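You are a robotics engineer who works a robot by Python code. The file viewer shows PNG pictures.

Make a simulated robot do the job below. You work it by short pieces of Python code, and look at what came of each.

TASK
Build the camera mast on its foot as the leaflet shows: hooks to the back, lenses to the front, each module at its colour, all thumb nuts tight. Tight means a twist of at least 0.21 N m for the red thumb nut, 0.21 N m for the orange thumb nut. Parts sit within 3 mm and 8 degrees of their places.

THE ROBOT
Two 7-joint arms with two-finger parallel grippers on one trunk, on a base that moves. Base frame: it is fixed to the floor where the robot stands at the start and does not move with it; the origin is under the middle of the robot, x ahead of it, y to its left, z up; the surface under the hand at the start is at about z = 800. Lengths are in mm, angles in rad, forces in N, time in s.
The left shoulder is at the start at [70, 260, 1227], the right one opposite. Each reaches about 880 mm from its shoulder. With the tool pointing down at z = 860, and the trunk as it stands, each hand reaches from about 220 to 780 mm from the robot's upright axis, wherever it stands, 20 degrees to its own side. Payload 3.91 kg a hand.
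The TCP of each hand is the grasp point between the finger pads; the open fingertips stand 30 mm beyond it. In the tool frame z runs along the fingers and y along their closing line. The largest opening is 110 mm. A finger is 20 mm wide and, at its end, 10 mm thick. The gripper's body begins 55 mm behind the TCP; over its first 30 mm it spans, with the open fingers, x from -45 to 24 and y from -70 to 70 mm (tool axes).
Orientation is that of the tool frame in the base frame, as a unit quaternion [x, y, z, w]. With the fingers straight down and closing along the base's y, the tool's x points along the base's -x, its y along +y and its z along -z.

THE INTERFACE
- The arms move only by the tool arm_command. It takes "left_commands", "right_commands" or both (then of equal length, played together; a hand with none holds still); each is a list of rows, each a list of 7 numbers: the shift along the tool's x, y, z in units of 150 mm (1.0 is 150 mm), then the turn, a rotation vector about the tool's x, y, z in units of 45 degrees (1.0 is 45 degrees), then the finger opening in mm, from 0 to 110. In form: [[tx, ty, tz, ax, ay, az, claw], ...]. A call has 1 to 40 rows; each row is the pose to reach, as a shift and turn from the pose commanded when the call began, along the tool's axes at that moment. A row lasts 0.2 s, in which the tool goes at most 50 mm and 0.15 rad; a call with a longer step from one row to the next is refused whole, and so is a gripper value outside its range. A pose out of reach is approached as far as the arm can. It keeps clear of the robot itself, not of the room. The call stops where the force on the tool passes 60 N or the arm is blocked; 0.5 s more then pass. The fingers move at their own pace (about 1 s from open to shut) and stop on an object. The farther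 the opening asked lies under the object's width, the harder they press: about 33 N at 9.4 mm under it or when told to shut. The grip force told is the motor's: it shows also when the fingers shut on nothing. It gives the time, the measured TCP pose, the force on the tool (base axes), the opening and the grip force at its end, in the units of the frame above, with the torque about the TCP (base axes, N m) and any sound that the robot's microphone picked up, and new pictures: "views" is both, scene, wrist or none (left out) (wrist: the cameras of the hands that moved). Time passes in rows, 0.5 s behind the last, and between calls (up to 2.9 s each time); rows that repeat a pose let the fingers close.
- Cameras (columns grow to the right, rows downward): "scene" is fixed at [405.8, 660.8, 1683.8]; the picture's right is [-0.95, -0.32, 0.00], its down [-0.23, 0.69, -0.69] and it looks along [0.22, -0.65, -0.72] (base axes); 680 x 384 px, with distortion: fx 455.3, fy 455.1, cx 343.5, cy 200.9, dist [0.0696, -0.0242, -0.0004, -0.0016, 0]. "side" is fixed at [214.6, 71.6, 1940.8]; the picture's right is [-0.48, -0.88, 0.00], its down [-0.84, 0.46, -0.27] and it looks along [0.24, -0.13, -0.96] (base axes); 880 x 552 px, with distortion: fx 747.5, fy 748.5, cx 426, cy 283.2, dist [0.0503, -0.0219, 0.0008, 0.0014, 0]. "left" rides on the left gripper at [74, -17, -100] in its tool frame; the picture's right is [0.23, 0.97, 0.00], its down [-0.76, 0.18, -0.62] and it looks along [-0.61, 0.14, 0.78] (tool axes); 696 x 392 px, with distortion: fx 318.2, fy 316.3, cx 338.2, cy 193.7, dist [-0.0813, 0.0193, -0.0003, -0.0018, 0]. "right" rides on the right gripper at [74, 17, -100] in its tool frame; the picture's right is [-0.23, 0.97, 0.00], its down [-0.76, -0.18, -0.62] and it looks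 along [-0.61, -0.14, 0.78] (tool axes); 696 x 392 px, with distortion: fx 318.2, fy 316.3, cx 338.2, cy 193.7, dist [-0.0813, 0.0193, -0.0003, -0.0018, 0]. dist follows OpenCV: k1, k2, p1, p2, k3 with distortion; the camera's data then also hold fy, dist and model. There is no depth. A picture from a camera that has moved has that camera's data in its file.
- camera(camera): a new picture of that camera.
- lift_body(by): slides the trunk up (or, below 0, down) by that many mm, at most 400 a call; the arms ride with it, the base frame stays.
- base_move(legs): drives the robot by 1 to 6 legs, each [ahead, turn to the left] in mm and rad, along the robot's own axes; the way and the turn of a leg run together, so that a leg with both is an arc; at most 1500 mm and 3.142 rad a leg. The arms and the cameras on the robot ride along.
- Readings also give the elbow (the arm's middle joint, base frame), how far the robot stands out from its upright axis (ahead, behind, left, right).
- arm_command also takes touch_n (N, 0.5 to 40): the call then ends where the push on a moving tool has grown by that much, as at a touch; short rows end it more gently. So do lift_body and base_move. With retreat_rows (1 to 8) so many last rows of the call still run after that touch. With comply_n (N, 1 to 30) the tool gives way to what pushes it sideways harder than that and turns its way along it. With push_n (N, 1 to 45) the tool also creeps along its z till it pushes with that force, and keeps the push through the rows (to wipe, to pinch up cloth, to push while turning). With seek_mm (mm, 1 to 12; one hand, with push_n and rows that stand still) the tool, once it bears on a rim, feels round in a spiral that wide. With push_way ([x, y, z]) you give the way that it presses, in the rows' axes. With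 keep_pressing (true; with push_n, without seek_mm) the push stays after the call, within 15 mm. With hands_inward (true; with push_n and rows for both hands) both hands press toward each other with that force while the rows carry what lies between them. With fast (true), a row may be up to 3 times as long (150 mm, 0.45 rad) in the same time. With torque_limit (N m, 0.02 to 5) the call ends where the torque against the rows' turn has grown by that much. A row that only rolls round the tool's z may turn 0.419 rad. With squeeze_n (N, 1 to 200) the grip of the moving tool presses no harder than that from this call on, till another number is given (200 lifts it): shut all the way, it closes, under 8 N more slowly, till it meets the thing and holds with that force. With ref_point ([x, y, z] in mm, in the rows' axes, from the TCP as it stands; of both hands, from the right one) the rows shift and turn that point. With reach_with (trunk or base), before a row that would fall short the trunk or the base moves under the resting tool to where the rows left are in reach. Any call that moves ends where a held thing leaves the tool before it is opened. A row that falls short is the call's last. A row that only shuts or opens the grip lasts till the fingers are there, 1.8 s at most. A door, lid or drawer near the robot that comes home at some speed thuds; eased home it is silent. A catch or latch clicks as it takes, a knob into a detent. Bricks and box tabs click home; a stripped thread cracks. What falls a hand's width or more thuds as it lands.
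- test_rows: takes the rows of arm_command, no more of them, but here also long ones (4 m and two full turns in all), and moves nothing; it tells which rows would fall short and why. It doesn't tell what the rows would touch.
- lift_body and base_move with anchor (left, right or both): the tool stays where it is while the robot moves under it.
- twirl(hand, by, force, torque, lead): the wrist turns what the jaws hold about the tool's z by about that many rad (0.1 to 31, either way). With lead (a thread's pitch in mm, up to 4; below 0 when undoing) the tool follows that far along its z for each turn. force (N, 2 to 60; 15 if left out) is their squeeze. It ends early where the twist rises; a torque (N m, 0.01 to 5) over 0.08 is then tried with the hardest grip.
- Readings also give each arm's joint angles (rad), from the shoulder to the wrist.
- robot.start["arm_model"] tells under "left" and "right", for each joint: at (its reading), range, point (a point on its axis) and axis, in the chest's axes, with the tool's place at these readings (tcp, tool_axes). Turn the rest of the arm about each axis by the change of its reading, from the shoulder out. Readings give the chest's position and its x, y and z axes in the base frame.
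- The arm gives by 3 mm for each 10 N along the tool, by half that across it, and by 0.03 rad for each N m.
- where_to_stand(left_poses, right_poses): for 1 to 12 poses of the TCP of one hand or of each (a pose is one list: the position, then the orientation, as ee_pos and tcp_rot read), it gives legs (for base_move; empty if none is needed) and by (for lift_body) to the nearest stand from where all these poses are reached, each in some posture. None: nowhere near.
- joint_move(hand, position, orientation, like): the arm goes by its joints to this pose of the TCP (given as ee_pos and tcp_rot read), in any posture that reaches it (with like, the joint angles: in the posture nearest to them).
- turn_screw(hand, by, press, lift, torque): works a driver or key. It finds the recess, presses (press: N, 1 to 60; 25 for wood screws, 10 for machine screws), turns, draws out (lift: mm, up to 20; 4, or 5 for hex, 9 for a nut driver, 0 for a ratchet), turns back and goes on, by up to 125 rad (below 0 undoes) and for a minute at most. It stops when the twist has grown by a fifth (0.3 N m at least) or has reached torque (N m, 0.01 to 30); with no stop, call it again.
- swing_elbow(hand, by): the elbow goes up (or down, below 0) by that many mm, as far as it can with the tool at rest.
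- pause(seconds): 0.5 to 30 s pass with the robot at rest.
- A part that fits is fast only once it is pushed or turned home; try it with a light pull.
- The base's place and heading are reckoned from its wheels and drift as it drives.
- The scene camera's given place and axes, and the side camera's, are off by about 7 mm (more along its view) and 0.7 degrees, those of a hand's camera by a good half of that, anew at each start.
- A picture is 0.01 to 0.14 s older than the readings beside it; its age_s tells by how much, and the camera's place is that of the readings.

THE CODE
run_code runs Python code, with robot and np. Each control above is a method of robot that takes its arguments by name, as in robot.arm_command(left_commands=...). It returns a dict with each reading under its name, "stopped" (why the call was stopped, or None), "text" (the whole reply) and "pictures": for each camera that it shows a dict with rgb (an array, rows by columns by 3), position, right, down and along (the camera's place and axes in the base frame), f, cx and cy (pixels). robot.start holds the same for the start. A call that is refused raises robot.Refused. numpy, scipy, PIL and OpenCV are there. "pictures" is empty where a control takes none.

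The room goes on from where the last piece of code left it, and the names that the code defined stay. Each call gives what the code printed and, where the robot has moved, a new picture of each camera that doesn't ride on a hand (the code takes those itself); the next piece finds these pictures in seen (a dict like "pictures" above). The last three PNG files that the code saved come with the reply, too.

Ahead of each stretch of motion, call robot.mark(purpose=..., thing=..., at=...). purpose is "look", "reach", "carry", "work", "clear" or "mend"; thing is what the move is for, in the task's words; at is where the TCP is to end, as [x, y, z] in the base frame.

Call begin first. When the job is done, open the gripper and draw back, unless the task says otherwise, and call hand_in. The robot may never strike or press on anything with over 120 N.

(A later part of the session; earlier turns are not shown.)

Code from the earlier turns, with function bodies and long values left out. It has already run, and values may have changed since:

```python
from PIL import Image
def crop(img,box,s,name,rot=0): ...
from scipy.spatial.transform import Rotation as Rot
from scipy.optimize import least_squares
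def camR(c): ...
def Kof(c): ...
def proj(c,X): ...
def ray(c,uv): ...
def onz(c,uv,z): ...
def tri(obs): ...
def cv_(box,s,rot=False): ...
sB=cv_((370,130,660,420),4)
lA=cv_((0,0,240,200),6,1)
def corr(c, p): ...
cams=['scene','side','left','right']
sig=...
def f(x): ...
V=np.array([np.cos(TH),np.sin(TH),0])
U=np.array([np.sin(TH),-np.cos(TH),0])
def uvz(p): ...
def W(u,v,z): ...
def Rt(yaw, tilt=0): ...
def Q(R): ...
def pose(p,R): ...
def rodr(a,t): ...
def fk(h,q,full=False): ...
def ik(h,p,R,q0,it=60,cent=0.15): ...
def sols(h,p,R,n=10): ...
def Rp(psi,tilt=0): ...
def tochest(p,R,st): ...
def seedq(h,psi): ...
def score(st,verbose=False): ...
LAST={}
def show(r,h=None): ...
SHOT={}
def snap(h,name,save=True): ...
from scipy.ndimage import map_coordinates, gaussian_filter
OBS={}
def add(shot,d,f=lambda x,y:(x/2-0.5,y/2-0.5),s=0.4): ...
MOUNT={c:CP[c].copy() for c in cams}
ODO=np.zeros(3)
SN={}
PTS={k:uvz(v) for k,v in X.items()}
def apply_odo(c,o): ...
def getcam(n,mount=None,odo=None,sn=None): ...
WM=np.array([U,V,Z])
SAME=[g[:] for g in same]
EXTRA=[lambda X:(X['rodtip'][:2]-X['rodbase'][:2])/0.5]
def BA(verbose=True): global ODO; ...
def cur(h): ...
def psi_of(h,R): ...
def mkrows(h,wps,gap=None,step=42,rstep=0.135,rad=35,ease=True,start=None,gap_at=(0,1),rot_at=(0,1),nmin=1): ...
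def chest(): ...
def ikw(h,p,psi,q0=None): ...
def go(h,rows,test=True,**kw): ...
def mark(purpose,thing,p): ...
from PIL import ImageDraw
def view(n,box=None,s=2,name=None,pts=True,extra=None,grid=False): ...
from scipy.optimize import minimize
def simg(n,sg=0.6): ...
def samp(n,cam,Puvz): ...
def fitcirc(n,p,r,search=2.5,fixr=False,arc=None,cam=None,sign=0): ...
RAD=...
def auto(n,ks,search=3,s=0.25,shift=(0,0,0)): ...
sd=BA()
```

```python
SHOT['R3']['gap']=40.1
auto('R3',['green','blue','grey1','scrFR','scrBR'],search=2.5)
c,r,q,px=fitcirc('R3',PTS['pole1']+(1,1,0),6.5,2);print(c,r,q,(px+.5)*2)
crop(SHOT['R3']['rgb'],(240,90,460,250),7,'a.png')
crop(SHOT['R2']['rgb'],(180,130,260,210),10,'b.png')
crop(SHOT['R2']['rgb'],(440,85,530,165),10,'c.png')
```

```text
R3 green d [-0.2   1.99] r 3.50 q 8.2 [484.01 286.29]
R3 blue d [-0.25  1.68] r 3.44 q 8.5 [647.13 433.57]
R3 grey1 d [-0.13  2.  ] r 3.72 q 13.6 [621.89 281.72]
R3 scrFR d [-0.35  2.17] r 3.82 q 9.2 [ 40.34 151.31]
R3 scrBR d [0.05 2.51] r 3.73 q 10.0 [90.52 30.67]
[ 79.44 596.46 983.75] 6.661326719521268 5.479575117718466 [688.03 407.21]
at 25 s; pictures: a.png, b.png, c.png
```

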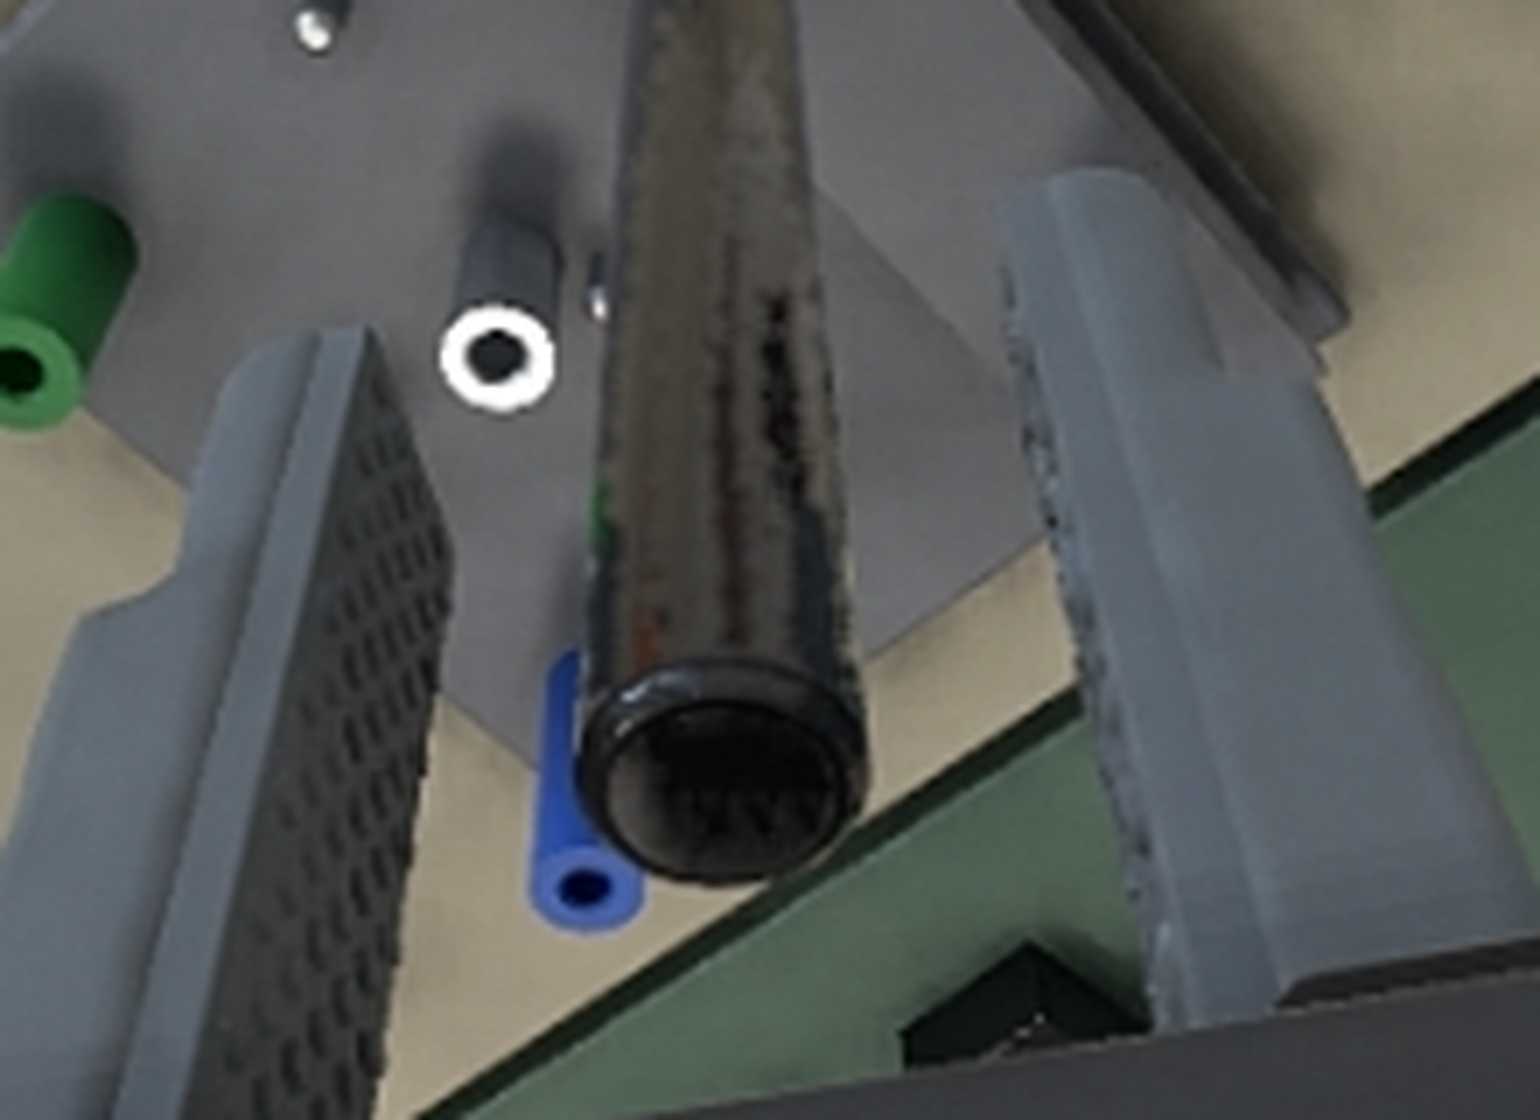

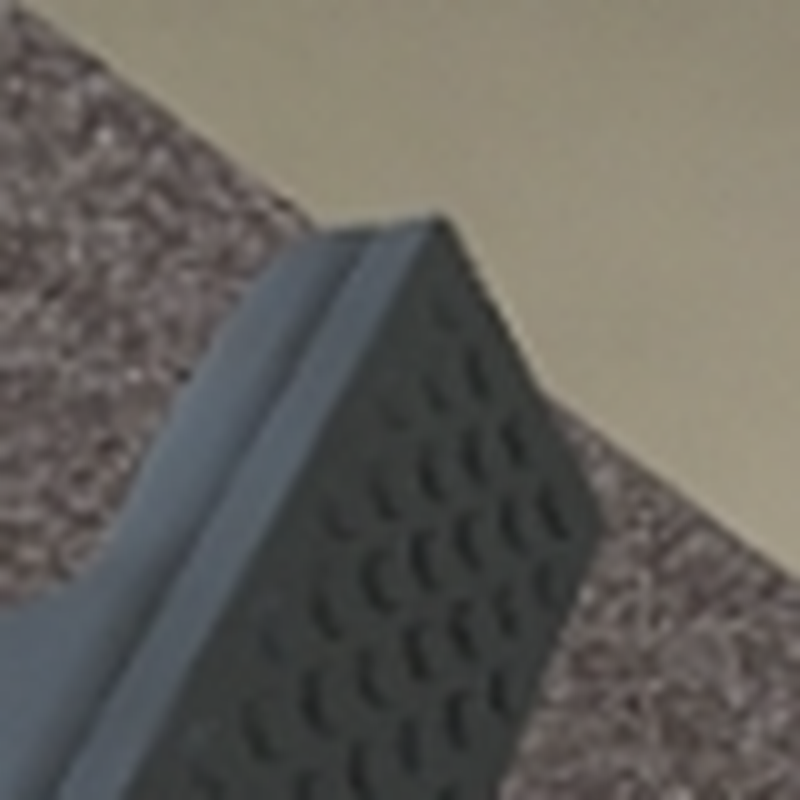

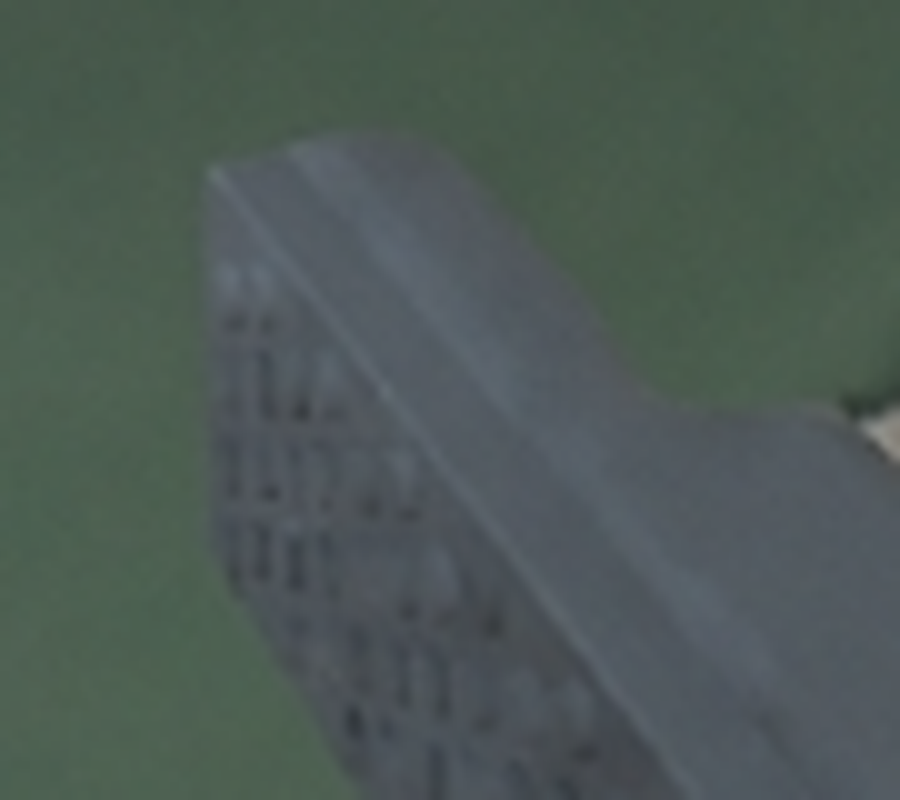

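```python
# nominal mounts from the readings so far
def nominal(h,pairs):
    Rs=[];ts=[]
    for c,p,q in pairs:
        R=Rot.from_quat(q).as_matrix();Rs.append(Rot.from_matrix(R.T@camR(c).T));ts.append(R.T@(c['position']-np.array(p)))
    Rm=Rot.concatenate(Rs).mean();print(h,np.array(ts),[np.degrees((x*Rm.inv()).magnitude()).round(2) for x in Rs]);return np.mean(ts,0),Rm.as_matrix()
a=nominal('right',[(SHOT['R0'],robot.start['right_ee_pos'],robot.start['right_tcp_rot']),(SHOT['R1'],[287.3,-236.2,1349.1],[0.362,0.932,0.002,0.003]),(SHOT['R3'],LAST['right_ee_pos'],LAST['right_tcp_rot'])]);print(a[1].T*100)
b=nominal('left',[(SHOT['L0'],robot.start['left_ee_pos'],robot.start['left_tcp_rot']),(SHOT['L1'],[431.1,85.7,1319.2],[0.364,0.932,0,0]),(SHOT['L2'],LAST['left_ee_pos'],LAST['left_tcp_rot'])]);print(b[1].T*100)
crop(SHOT['L2']['rgb'],(170,100,250,180),10,'b.png')
crop(SHOT['L2']['rgb'],(415,145,495,225),10,'c.png')
```

```text
right [[  73.3    17.   -100.49]
 [  73.2    16.46  -99.41]
 [  74.68   17.27 -100.06]] [np.float64(0.07), np.float64(0.07), np.float64(0.13)]
[[-22.83  97.36   0.02]
 [-76.18 -17.85 -62.27]
 [-60.62 -14.24  78.25]]
left [[  74.    -16.4  -101.  ]
 [  73.41  -16.12 -101.9 ]
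 [  74.81  -17.39 -100.37]] [np.float64(0.02), np.float64(0.17), np.float64(0.18)]
[[ 22.79  97.37   0.05]
 [-76.2   17.87 -62.25]
 [-60.62  14.15  78.27]]
at 25 s; pictures: b.png, c.png
```

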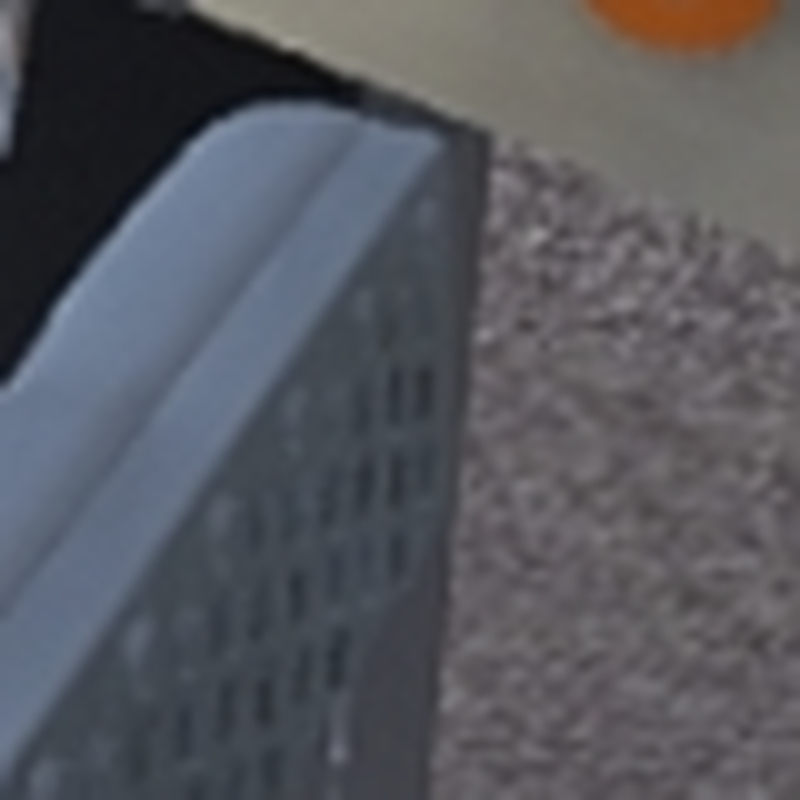

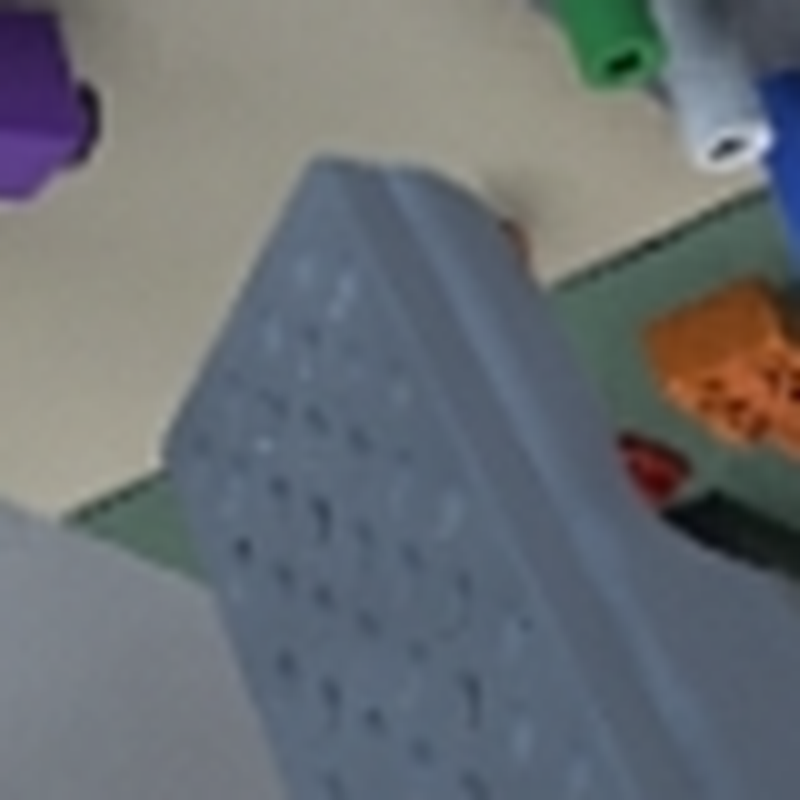

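```python
NOM={}
for h,sg_ in(('right',1),('left',-1)):
    NOM[h]=dict(SHOT['R0' if h=='right' else 'L0']);NOM[h].pop('rgb');NOM[h].pop('_s',None)
    NOM[h].update(position=np.array([74,17.0*sg_,-100.3]),right=np.array([-0.228*sg_,0.9737,0]),down=np.array([-0.762,-0.1786*sg_,-0.6226]),along=np.array([-0.6062,-0.142*sg_,0.7826]))
def toolcam(h,mount=None): return corr(NOM[h],(mount or MOUNT)[h])
fb=cv_((180,130,260,210),10);fc=cv_((440,85,530,165),10);fa=cv_((240,90,460,250),7);gb=cv_((170,100,250,180),10);gc=cv_((415,145,495,225),10)
FING=[('right',(10,-55.1,30),fb(440,213)),('right',(-10,-55.1,30),fb(606,527)),('right',(10,55.1,30),fc(207,168)),('right',(-10,55.1,30),fc(212,550)),('right',(10,-20.05,30),fa(367,325)),('right',(-10,-20.05,30),fa(455,545)),('right',(10,20.05,30),fa(1000,190)),
('left',(10,-54.95,30),gb(447,135)),('left',(10,54.95,30),gc(315,155)),('left',(-10,54.95,30),gc(161,455))]
for h,p,uv in FING: print(h,p,proj(toolcam(h),p)[0]-uv)
SNS=np.array([.5,.5,.5,.002,.002,.002])
OBS[('R3','pole1')]=(px,0.5); OBS.pop(('R2','pole2')); add('R2',dict(pole2=(814,181)))
OBS.pop(('L1','covR'));OBS.pop(('L2','covR'))
sd=BA()
for h,p,uv in FING: print(h,p,proj(toolcam(h),p)[0]-uv)
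```

```text
right (10, -55.1, 30) [-0.75  0.68]
right (-10, -55.1, 30) [-0.33  1.56]
right (10, 55.1, 30) [-2.38  0.86]
right (-10, 55.1, 30) [-2.53  2.  ]
right (10, -20.05, 30) [0.13 0.4 ]
right (-10, -20.05, 30) [0.17 3.63]
right (10, 20.05, 30) [-4.1   1.56]
left (10, -54.95, 30) [ 1.42 -0.33]
left (10, 54.95, 30) [ 1.11 -0.59]
left (-10, 54.95, 30) [0.25 0.48]
left [ 1.21 -4.09 -3.46] [-0.5   0.25  0.28] sd [1.01 1.82 1.9 ] [0.12 0.12 0.11]
right [-1.19  0.73  0.11] [-0.15  0.02 -0.01] sd [0.75 1.46 2.03] [0.1  0.1  0.11]
odo [-19.13  -8.72] -1.793212586134236
L0 rms 0.22 (array([ 0.01,  0.06, -0.14]), array([-0.04, -0.06,  0.  ])) [('covL', [-0.2, 1.1])]
L1 rms 0.38 (array([-0.05, -0.12,  0.1 ]), array([-0.04,  0.04,  0.03])) [('red', [-0.2, 0.9]), ('grey1', [0.1, 1.3])]
L2 rms 0.15 (array([ 0.08, -0.05, -0.01]), array([0.03, 0.05, 0.01])) []
R0 rms 0.16 (array([-0.01, -0.2 ,  0.28]), array([ 0.01,  0.  , -0.04])) []
R1 rms 0.30 (array([ 0.06,  0.17, -0.2 ]), array([-0.  ,  0.03,  0.01])) []
R2 rms 0.11 (array([ 0.45,  0.26, -0.03]), array([ 0.12, -0.06,  0.09])) []
R3 rms 0.34 (array([-0.62, -0.19, -0.03]), array([-0.19,  0.03, -0.05])) [('pole1', [-0.6, -0.9])]
SC rms 0.22  [('rodbase', [-0.9, 0.2])]
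SD rms 0.22  []
right (10, -55.1, 30) [0.86 0.09]
right (-10, -55.1, 30) [1.2  1.06]
right (10, 55.1, 30) [-0.23  0.1 ]
right (-10, 55.1, 30) [-0.58  1.3 ]
right (10, -20.05, 30) [ 2.   -0.27]
right (-10, -20.05, 30) [1.91 3.04]
right (10, 20.05, 30) [-2.02  0.83]
left (10, -54.95, 30) [ 2.57 -0.43]
left (10, 54.95, 30) [ 0.99 -0.8 ]
left (-10, 54.95, 30) [0.2  0.13]
at 25 s; pictures: none, as the robot has not moved
```

```python
def fingres(m):
    r=[]
    for h,i,j in [('right',0,2),('right',1,3),('right',4,6),('left',7,8)]:
        tc=toolcam(h,m);e=[proj(tc,FING[k][1])[0]-FING[k][2] for k in(i,j)]
        r+=[(e[0][0]+e[1][0])/2/0.4,(e[0][1]+e[1][1])/2/1.5]
    return np.array(r)
import inspect
_BA_src=None
def BA(verbose=True,only=None):
    global ODO
    shots=sorted({s for s,k in OBS}); hs=[s for s in shots if SHOT[s]['hand'] in('left','right')]
    pn=sorted({k for s,k in OBS})
    for k in pn:
        if k not in PTS: PTS[k]=uvz(tri([(getcam(s),OBS[(s,kk)][0]) for s,kk in OBS if kk==k])[0])
    by={s:[k for ss,k in OBS if ss==s] for s in shots}
    uvs={s:np.array([OBS[(s,k)][0] for k in by[s]]) for s in shots}; sg={s:np.array([OBS[(s,k)][1] for k in by[s]])[:,None] for s in shots}
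    x0=np.r_[np.concatenate([MOUNT[c] for c in cams]),ODO,np.concatenate([SN.get(s,np.zeros(6)) for s in hs]),np.concatenate([PTS[k] for k in pn])]
    def un(x):
        m={c:x[6*i:6*i+6] for i,c in enumerate(cams)};o=x[24:27];sn={s:x[27+6*i:33+6*i] for i,s in enumerate(hs)}
        return m,o,sn,dict(zip(pn,x[27+6*len(hs):].reshape(-1,3)))
    cache={}
    def f(x):
        m,o,sn,Xx=un(x);r=[]
        for s in shots:
            Xs=np.array([Xx[k] for k in by[s]]);key=np.r_[m[SHOT[s]['hand']],o,sn.get(s,o),Xs.ravel()].tobytes()
            if cache.get(s,(None,))[0]!=key: cache[s]=(key,((proj(getcam(s,m,o,sn),Xs@WM)-uvs[s])/sg[s]).ravel())
            r.append(cache[s][1])
        for c in cams: r.append(m[c]/sig[c])
        r.append(o/[15,15,.03])
        for s in hs: r.append(sn[s]/SNS)
        for g in SAME:
            z=np.array([Xx[k][2] for k in g if k in Xx]); 
            if len(z)>1: r.append((z-z.mean())/0.15)
        for e in EXTRA: r.append(np.atleast_1d(e(Xx)))
        key=x[12:24].tobytes()
        if cache.get('f',(None,))[0]!=key: cache['f']=(key,fingres(m))
        r.append(cache['f'][1])
        return np.concatenate(r)
    s=least_squares(f,x0,loss='soft_l1',f_scale=1.5,x_scale='jac',max_nfev=15)
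    m,o,sn,Xx=un(s.x);MOUNT.update({k:v.copy() for k,v in m.items()});ODO=o.copy();SN.update(sn);PTS.update(Xx)
    cov=np.linalg.inv(s.jac.T@s.jac);sd=np.sqrt(np.diag(cov));msd,osd,snsd,Xsd=un(sd)
    if verbose:
        for c in('left','right'): print(c,m[c][:3],np.degrees(m[c][3:]),'sd',msd[c][:3],np.degrees(msd[c][3:]))
        for s_ in (only or shots):
            e=proj(getcam(s_),np.array([Xx[k] for k in by[s_]])@WM)-uvs[s_]
            bad=[(k,np.round(x,1).tolist()) for k,x in zip(by[s_],e) if np.abs(x).max()>0.9]
            print(s_,'rms %.2f'%np.sqrt((e**2).mean()),(sn[s_][:3],np.degrees(sn[s_][3:])) if s_ in sn else '',bad)
    return Xsd
def toolpose(n):
    """true tool pose (table frame pos, base-frame R) from the fitted camera of shot n"""
    c=getcam(n);tc=toolcam(SHOT[n]['hand']);R=camR(c).T@camR(tc);return uvz(c['position']-R@tc['position']),R
def totool(n,p):
    t,R=toolpose(n);return R.T@((np.array(p)-t)@WM)
def lean(R): return np.degrees([R[:,2]@U,R[:,2]@V])
sd=BA()
t,R=toolpose('R3');print(t,lean(R),psi_of('right',R));print(PTS['pole1'],totool('R3',PTS['pole1']))
# pole's axis at the rack block
fa2=lambda x,y:(x/2-.5,y/2-.5)
for z in (822,826,830): print(z,fitcirc('R3',(77,596,z),8.5,3,arc=(70,230))[:3])
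```

```text
left [ 2.15 -4.09 -4.01] [-0.53  0.21  0.26] sd [0.36 0.76 1.39] [0.11 0.1  0.11]
right [-1.1   1.02 -0.47] [-0.15  0.02  0.  ] sd [0.27 0.52 1.29] [0.1  0.09 0.1 ]
L0 rms 0.22 (array([-0.05,  0.08, -0.11]), array([-0.03, -0.06, -0.  ])) [('covL', [-0.1, 1.1])]
L1 rms 0.39 (array([-0.14, -0.09,  0.16]), array([-0.05,  0.02,  0.03])) [('red', [-0.2, 1.0]), ('covL', [-0.3, 0.9]), ('grey1', [0.2, 1.2])]
L2 rms 0.15 (array([-0.06,  0.01, -0.1 ]), array([0.02, 0.01, 0.  ])) []
R0 rms 0.16 (array([ 0.02, -0.27,  0.25]), array([ 0.03,  0.  , -0.05])) []
R1 rms 0.30 (array([ 0.05,  0.18, -0.19]), array([-0.01,  0.01,  0.01])) []
R2 rms 0.11 (array([ 0.47,  0.29, -0.03]), array([ 0.12, -0.06,  0.1 ])) []
R3 rms 0.34 (array([-0.58, -0.22,  0.  ]), array([-0.19,  0.04, -0.04])) [('pole1', [-0.6, -0.9])]
SC rms 0.22  [('rodbase', [-0.9, 0.3])]
SD rms 0.22  []
[ 76.05 596.82 975.56] [-0.16 -0.16] -119.92926598193606
[ 77.54 596.   985.62] [ -1.69  -0.01 -10.06]
822 (array([ 78.8 , 594.51, 822.  ]), np.float64(9.046483634633645), np.float64(6.164311493141668))
826 (array([ 77.89, 595.34, 826.  ]), np.float64(8.908684384120885), np.float64(6.167089583644377))
830 (array([ 76.97, 596.17, 830.  ]), np.float64(8.764143397037902), np.float64(6.170107030764619))
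at 25 s; pictures: none, as the robot has not moved
```

```python
def grip(h,g=0,**kw):
    return go(h,[[0,0,0,0,0,0,g]],test=False,**kw)
r=grip('right',0)
snap('right','R4',False)
p,_=cur('right')
mark('carry','first pole',(p[0],p[1],1024))
r=go('right',mkrows('right',[(p[0],p[1],1024)],step=12))
snap('right','R5',False);view('R4',pts=False);view('R5',pts=False)
```

```text
t=25.7 stopped=None
 right: uvz=[ 76.72 596.89 975.4 ] psi=-119.93 lean=[-0.41 -0.06] F=[-0.24 -0.44  0.4 ] tq=[-0.01, 0.02, -0.02] gap=14.9 gf=33.0 q=[1.712, 0.19, -2.192, 1.105, -1.08, 0.386, -1.957]
 extra={'left_mean force': [0.05, 0.06, -0.07], 'right_mean force': [-0.06, -0.2, 0.03], "right joints allow a turn about the tool's z of": [5.236, -1.222]}
["right joints allow a turn about the tool's z of: [5.236, -1.222]"]
t=27.3 stopped=None
 right: uvz=[  76.43  596.09 1023.  ] psi=-119.83 lean=[-0.41 -0.06] F=[-0.15 -0.4  -0.8 ] tq=[-0.01, -0.01, -0.02] gap=14.8 gf=32.6 q=[1.799, 0.202, -2.173, 1.147, -1.14, 0.429, -1.955]
 extra={"right joints allow a turn about the tool's z of": [5.061, -1.222]}
["right joints allow a turn about the tool's z of: [5.061, -1.222]"]
at 27 s; pictures: scene, side, R4.png, R5.png
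```

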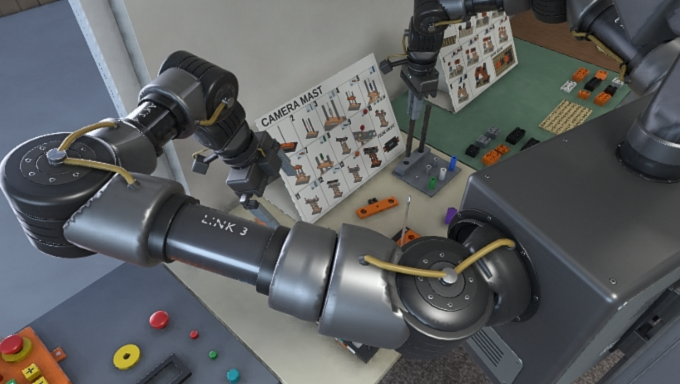

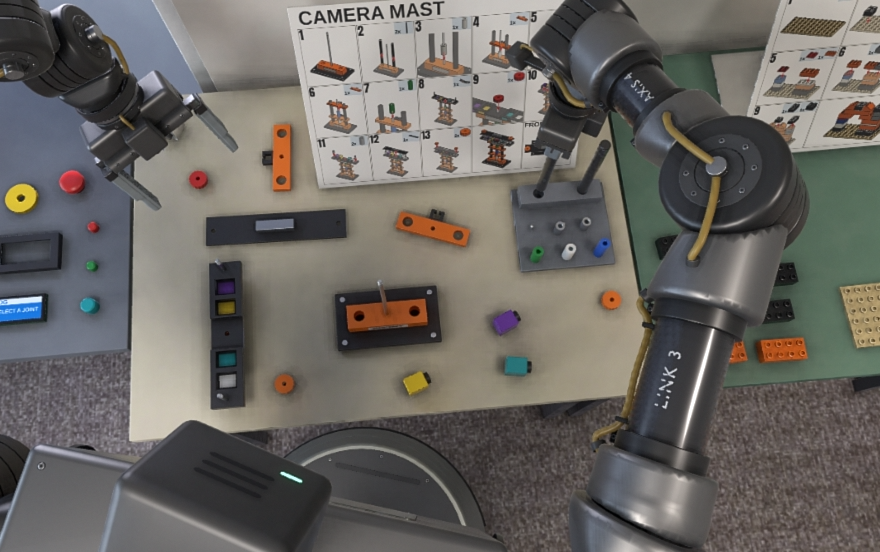

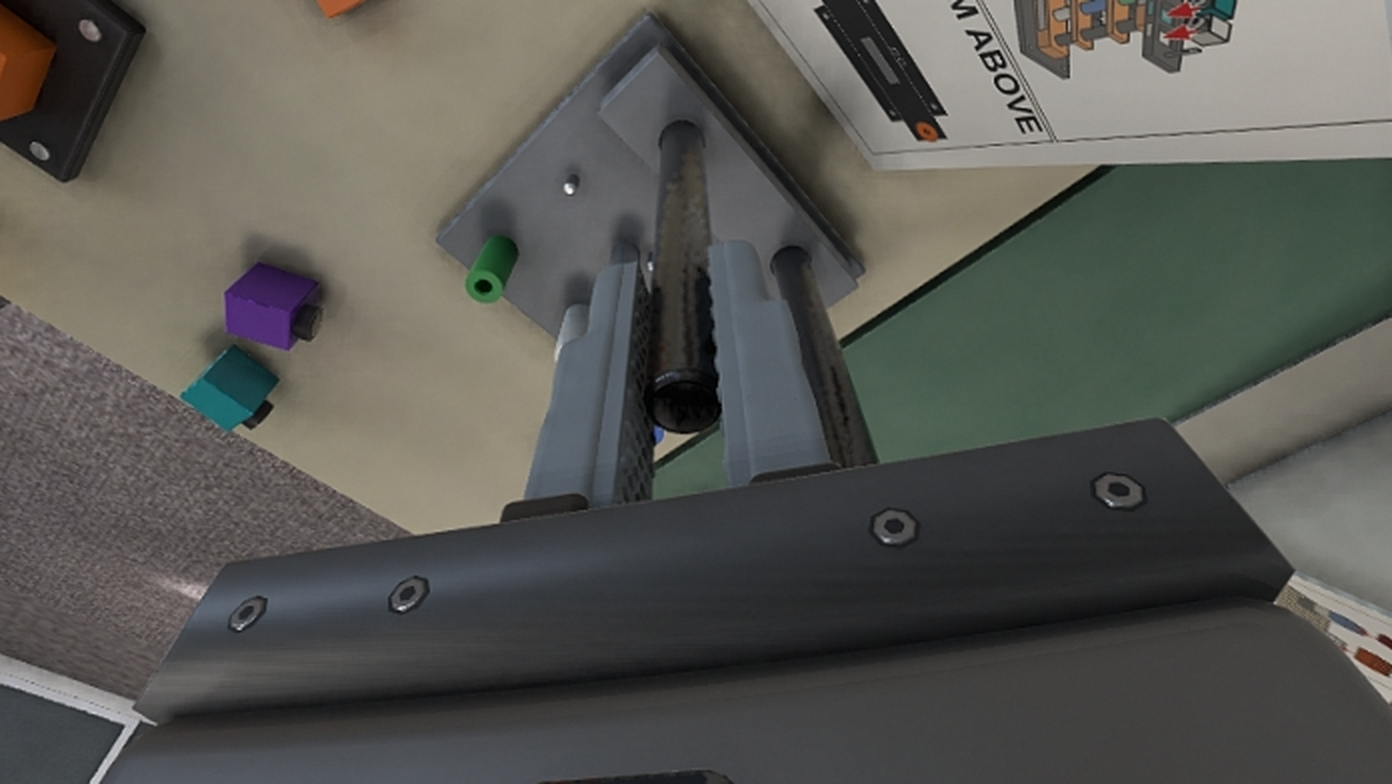

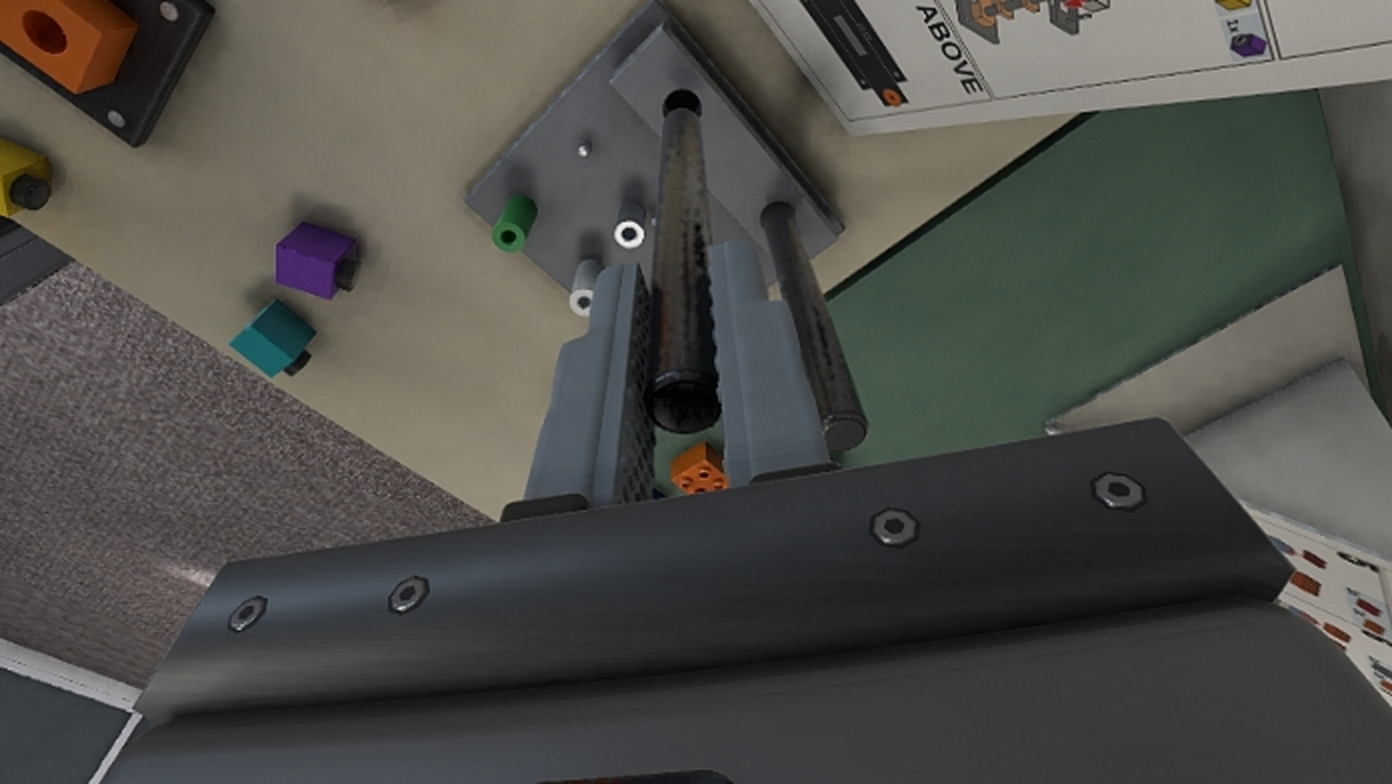

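```python
auto('R5',['green','white','grey1','scrFR','scrBR','sockR','pole2'],search=2.5)
c,r,q,px=fitcirc('R5',(77.5,595.5,828),8.7,3,arc=(40,260));print(c,r,q,(px+.5)*2)
OBS[('R5','rack1')]=(px,0.4);OBS[('R3','rack1')]=(fitcirc('R3',(77.5,595.5,828),8.7,3,arc=(70,230))[3],0.6)
OBS[('L0','rack1')]=(np.array(lA(802,570)),0.7);OBS[('SD','rack1')]=(np.array(sB(675,252)),0.7)
sd=BA(only=['R3','R5']);print(PTS['rack1'],sd['rack1'],PTS['pole1'],PTS['pole2'],PTS['sockL'],PTS['sockR'])
print(totool('R3',PTS['rack1']),totool('R3',PTS['pole1']))
crop(SHOT['R5']['rgb'],(310,30,375,95),14,'a.png')
snap('left','L3',False);view('L3',(480,70,640,230),6,'b',pts=False)
```

```text
R5 green d [-1.09  0.26] r 3.48 q 8.0 [508.58 236.77]
R5 white d [-1.64 -0.31] r 3.21 q 9.7 [583.77 302.63]
R5 grey1 d [-1.2  -0.01] r 3.59 q 13.2 [629.03 234.11]
R5 scrFR d [-0.8   0.31] r 3.72 q 8.9 [116.27 119.  ]
R5 scrBR d [-0.68  0.16] r 3.65 q 9.3 [169.02  11.63]
R5 sockR d [-0.14  0.86] r 8.33 q 8.0 [44.95 32.56]
R5 pole2 d [-1.06  0.1 ] r 7.89 q 3.9 [842.83 430.9 ]
[ 76.48 595.45 828.  ] 8.69328480095616 8.53652634659217 [682.24 109.78]
left [ 2.11 -4.16 -4.04] [-0.52  0.23  0.25] sd [0.36 0.75 1.38] [0.11 0.1  0.11]
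right [-1.09  1.08 -0.44] [-0.15  0.02 -0.01] sd [0.27 0.52 1.27] [0.1  0.09 0.09]
R3 rms 0.32 (array([-0.8 , -0.33,  0.14]), array([-0.17,  0.03, -0.03])) [('pole1', [-0.6, -1.0])]
R5 rms 0.12 (array([ 0.32,  0.37, -0.23]), array([-0.04,  0.04, -0.01])) []
[ 76.59 596.09 831.18] [0.69 0.64 1.93] [ 77.31 595.9  985.57] [146.66 595.32 985.52] [-221.69  423.3   832.81] [-137.51  422.96  832.77]
[ -1.09   0.41 144.18] [ -1.63   0.03 -10.21]
at 27 s; pictures: a.png, b.png
```

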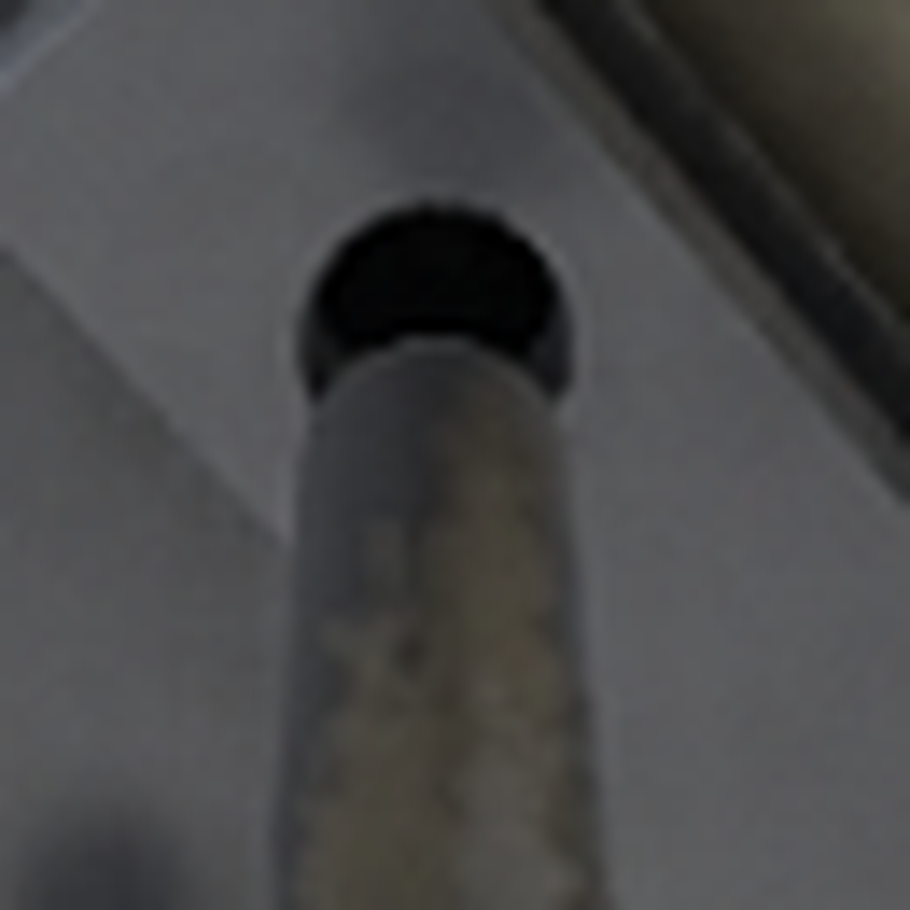

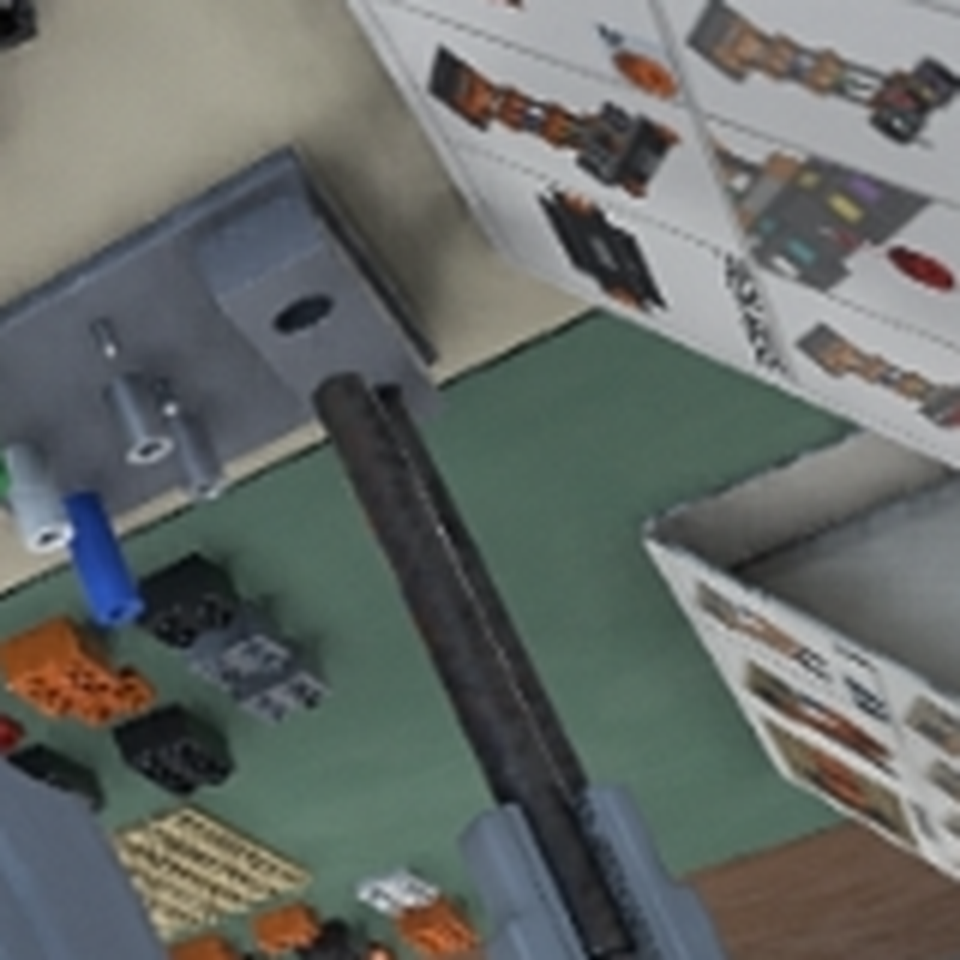

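```python
def camdir(n,p):
    d=uvz(getcam(n)['position'])-np.array(p);return np.degrees(np.arctan2(d[1],d[0]))
t,R=toolpose('R5');print(t,lean(R))
for z in (850,854,858,862):
    a=camdir('R5',(76.5,596,z));c,r,q,px=fitcirc('R5',(76.5,596,z),7.9,2.5,fixr=True,arc=(a-60,a+60));print(z,c,q,totool('R5',c))
OBS[('L2','rack1')]=(np.array(cv_((480,70,640,230),6)(304,313)),0.3)
SN['L3']=SN['L2'];print(SHOT['L3']['position']-SHOT['L2']['position'])
f3=cv_((480,70,640,230),6)
print(uvz(tri([(getcam('L3'),f3(336,384)),(getcam('R5'),px)])[0]),(proj(getcam('L3'),PTS['rack1']@WM)+.5-(480,70))*6)
```

```text
[  76.05  595.91 1023.49] [-0.22  0.01]
850 [ 78.06 594.32 850.  ] 6.437755141479146 [ -3.12  -0.07 173.48]
854 [ 77.32 595.02 854.  ] 6.38908205469949 [ -2.12   0.16 169.48]
858 [ 76.52 595.58 858.  ] 6.362386899368633 [ -1.13   0.24 165.49]
862 [ 75.87 596.31 862.  ] 6.329633456313932 [ -0.19   0.54 161.49]
[0.  0.1 0.1]
[ 77.39 595.32 854.72] [[305.64 319.18]]
at 27 s; pictures: none, as the robot has not moved
```

```python
def tcp_for(target,off,psi): return np.array(target,float)-uvz(Rp(psi)@np.array(off,float))
POFF=np.array([-1.3,0.25,167.])
tg=tcp_for(PTS['sockL']+(0,0,14),POFF,-120);print(tg)
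mark('carry','first pole',tg)
r=go('right',mkrows('right',[(-150,490,1028),(-222,470,1022),(*tg,-120)],step=36,rad=45))
snap('right','R6',False);snap('left','L4',False);view('R6');view('L4',(280,50,440,250),5,'b',pts=False)
```

```text
[-222.94  423.73 1013.81]
t=30.4 stopped=None
 right: uvz=[-225.37  425.9  1013.8 ] psi=-120.08 lean=[ 0.32 -0.18] F=[ 0.08 -0.18  0.4 ] tq=[0.01, -0.01, 0.03] gap=14.8 gf=32.8 q=[1.805, -0.157, -1.885, 1.861, -1.173, 0.127, -0.918]
 extra={"right joints allow a turn about the tool's z of": [3.84, -2.094]}
["right joints allow a turn about the tool's z of: [3.84, -2.094]"]
at 30 s; pictures: scene, side, R6.png, b.png
```

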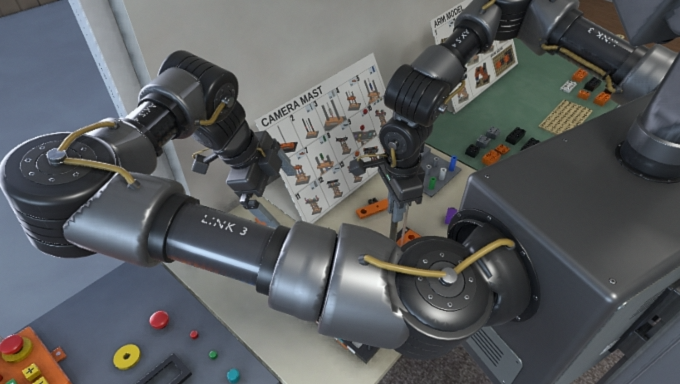

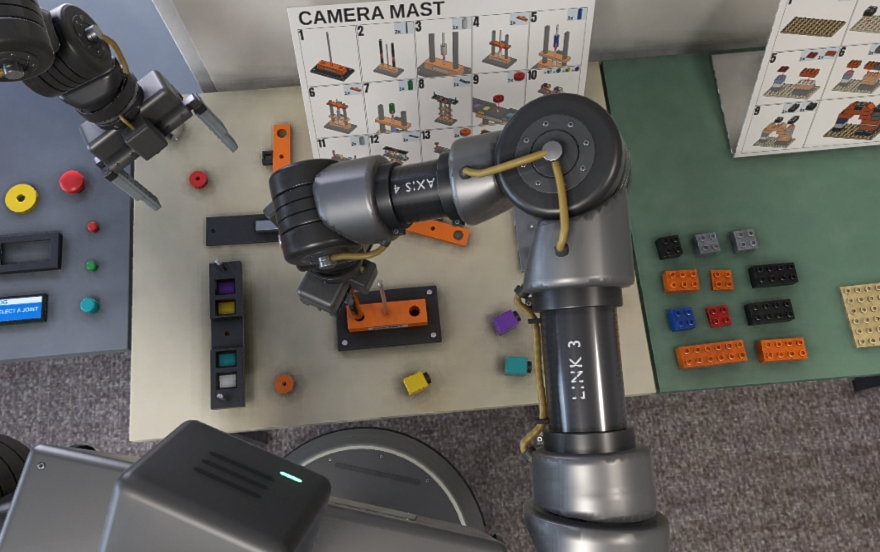

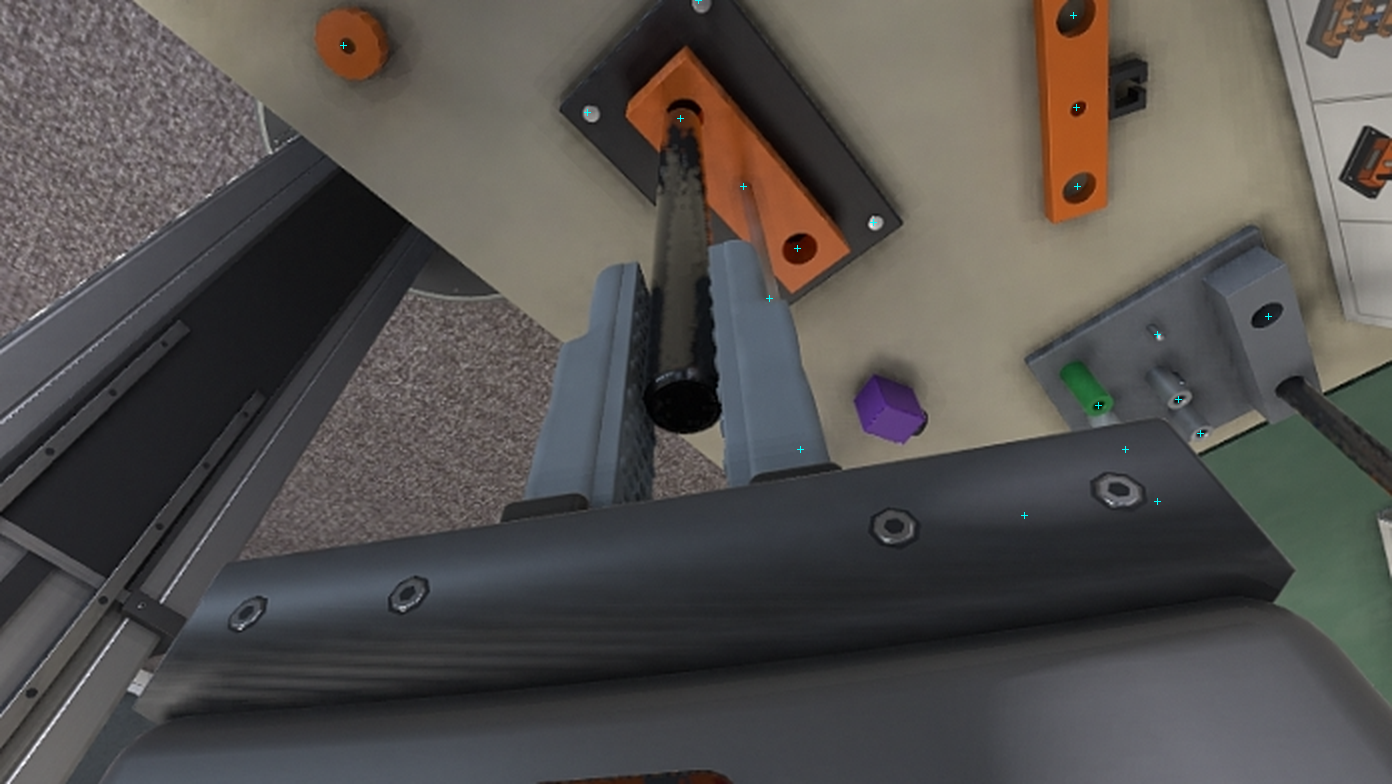

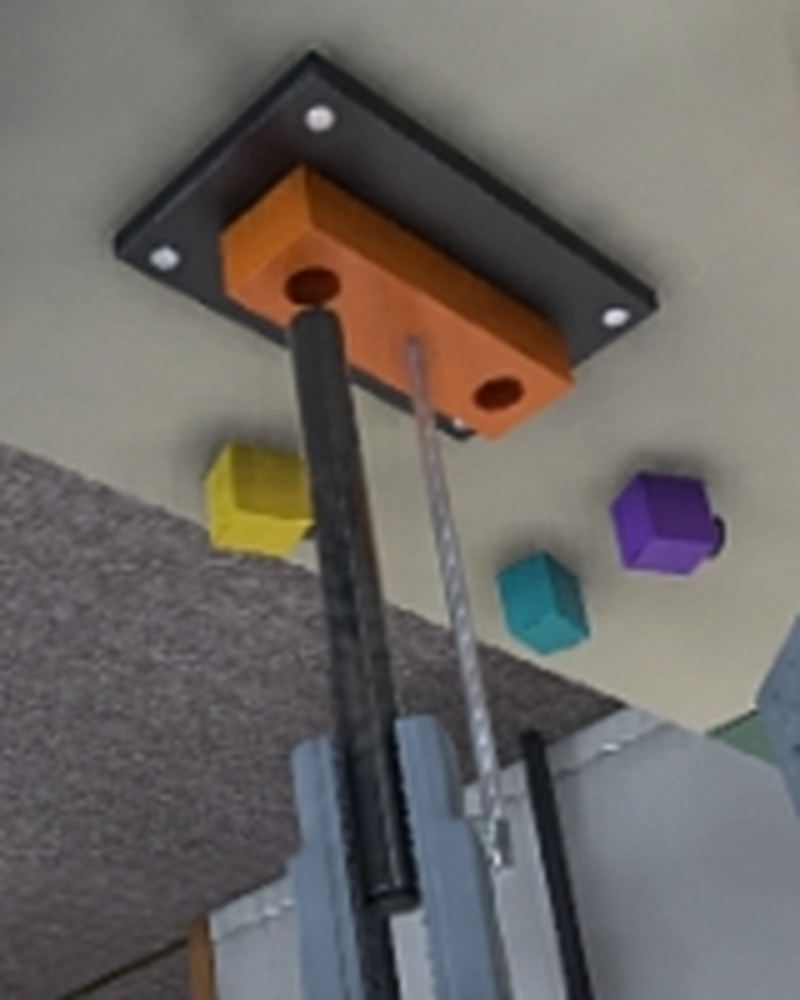

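```python
RAD['rack1']=8.7
for k in('scrBL','scrBR','scrFL','scrFR'):RAD[k]=3.7
auto('R6',['scrFL','scrBR','sockR','c2m','c2b','or1','rack1','green'],search=2.5)
a=camdir('R6',PTS['sockL']);c,r,q,px=fitcirc('R6',PTS['sockL'],8.35,2.5,fixr=True,arc=(a-80,a+80));print('sockL',c,q,(px+.5)*2);OBS[('R6','sockL')]=(px,0.35)
sd=BA(only=['R5','R6'])
t,R=toolpose('R6');print(t,lean(R),psi_of('right',R),'read',cur('right')[0])
for k in['sockL','sockR','rodtip','rodbase']:print(k,PTS[k],sd[k])
end=t+uvz(R@POFF);print('end',end,'to go',PTS['sockL']-end)
a=camdir('R6',end);c,r,q,px=fitcirc('R6',end+(0,0,1),7.9,2,fixr=True,arc=(a-60,a+60));print(c,q,totool('R6',c))
crop(SHOT['R6']['rgb'],(310,30,375,95),14,'a.png')
```

```text
R6 scrFL d [1.53 0.6 ] r 3.75 q 10.4 [591.3 114. ]
R6 scrBR d [1.01 0.52] r 3.77 q 11.3 [875.55 223.13]
R6 sockR d [1.04 0.49] r 8.41 q 8.7 [799.74 249.1 ]
R6 c2m d [1.3  0.49] r 3.50 q 9.0 [1078.25  108.98]
R6 c2b d [1.4  0.38] r 8.34 q 8.2 [1079.5   188.41]
R6 or1 d [1.37 1.06] r 3.19 q 7.4 [347.7   46.38]
R6 rack1 d [-0.96 -0.41] r 8.43 q 8.9 [1266.94  315.53]
R6 green d [ 0.66 -0.07] r 3.10 q 7.6 [1098.68  405.72]
sockL [-220.52  424.46  832.81] 8.028282871805484 [684.15 118.63]
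left [ 2.13 -4.28 -3.53] [-0.53  0.21  0.28] sd [0.35 0.74 1.33] [0.11 0.1  0.1 ]
right [-1.09  1.04 -0.62] [-0.16  0.02 -0.03] sd [0.24 0.51 1.24] [0.09 0.08 0.09]
R5 rms 0.14 (array([ 0.39,  0.37, -0.22]), array([-0.05,  0.08, -0.01])) []
R6 rms 0.10 (array([-0.51, -0.01, -0.27]), array([ 0.01, -0.04, -0.05])) []
[-224.31  424.95 1014.92] [ 0.18 -0.26] -120.02726843723431 read [-225.37  425.9  1013.8 ]
sockL [-221.29  423.71  832.94] [0.61 0.57 1.2 ]
sockR [-137.2   423.08  832.91] [0.56 0.52 1.2 ]
rodtip [-179.9   423.82 1005.04] [0.56 0.53 1.22]
rodbase [-179.6   423.75  832.97] [0.64 0.59 1.21]
end [-222.54  423.75  847.92] to go [  1.26  -0.04 -14.99]
[-222.55  423.74  848.92] 6.478826045070782 [ -1.31   0.23 166.  ]
at 30 s; pictures: a.png
```

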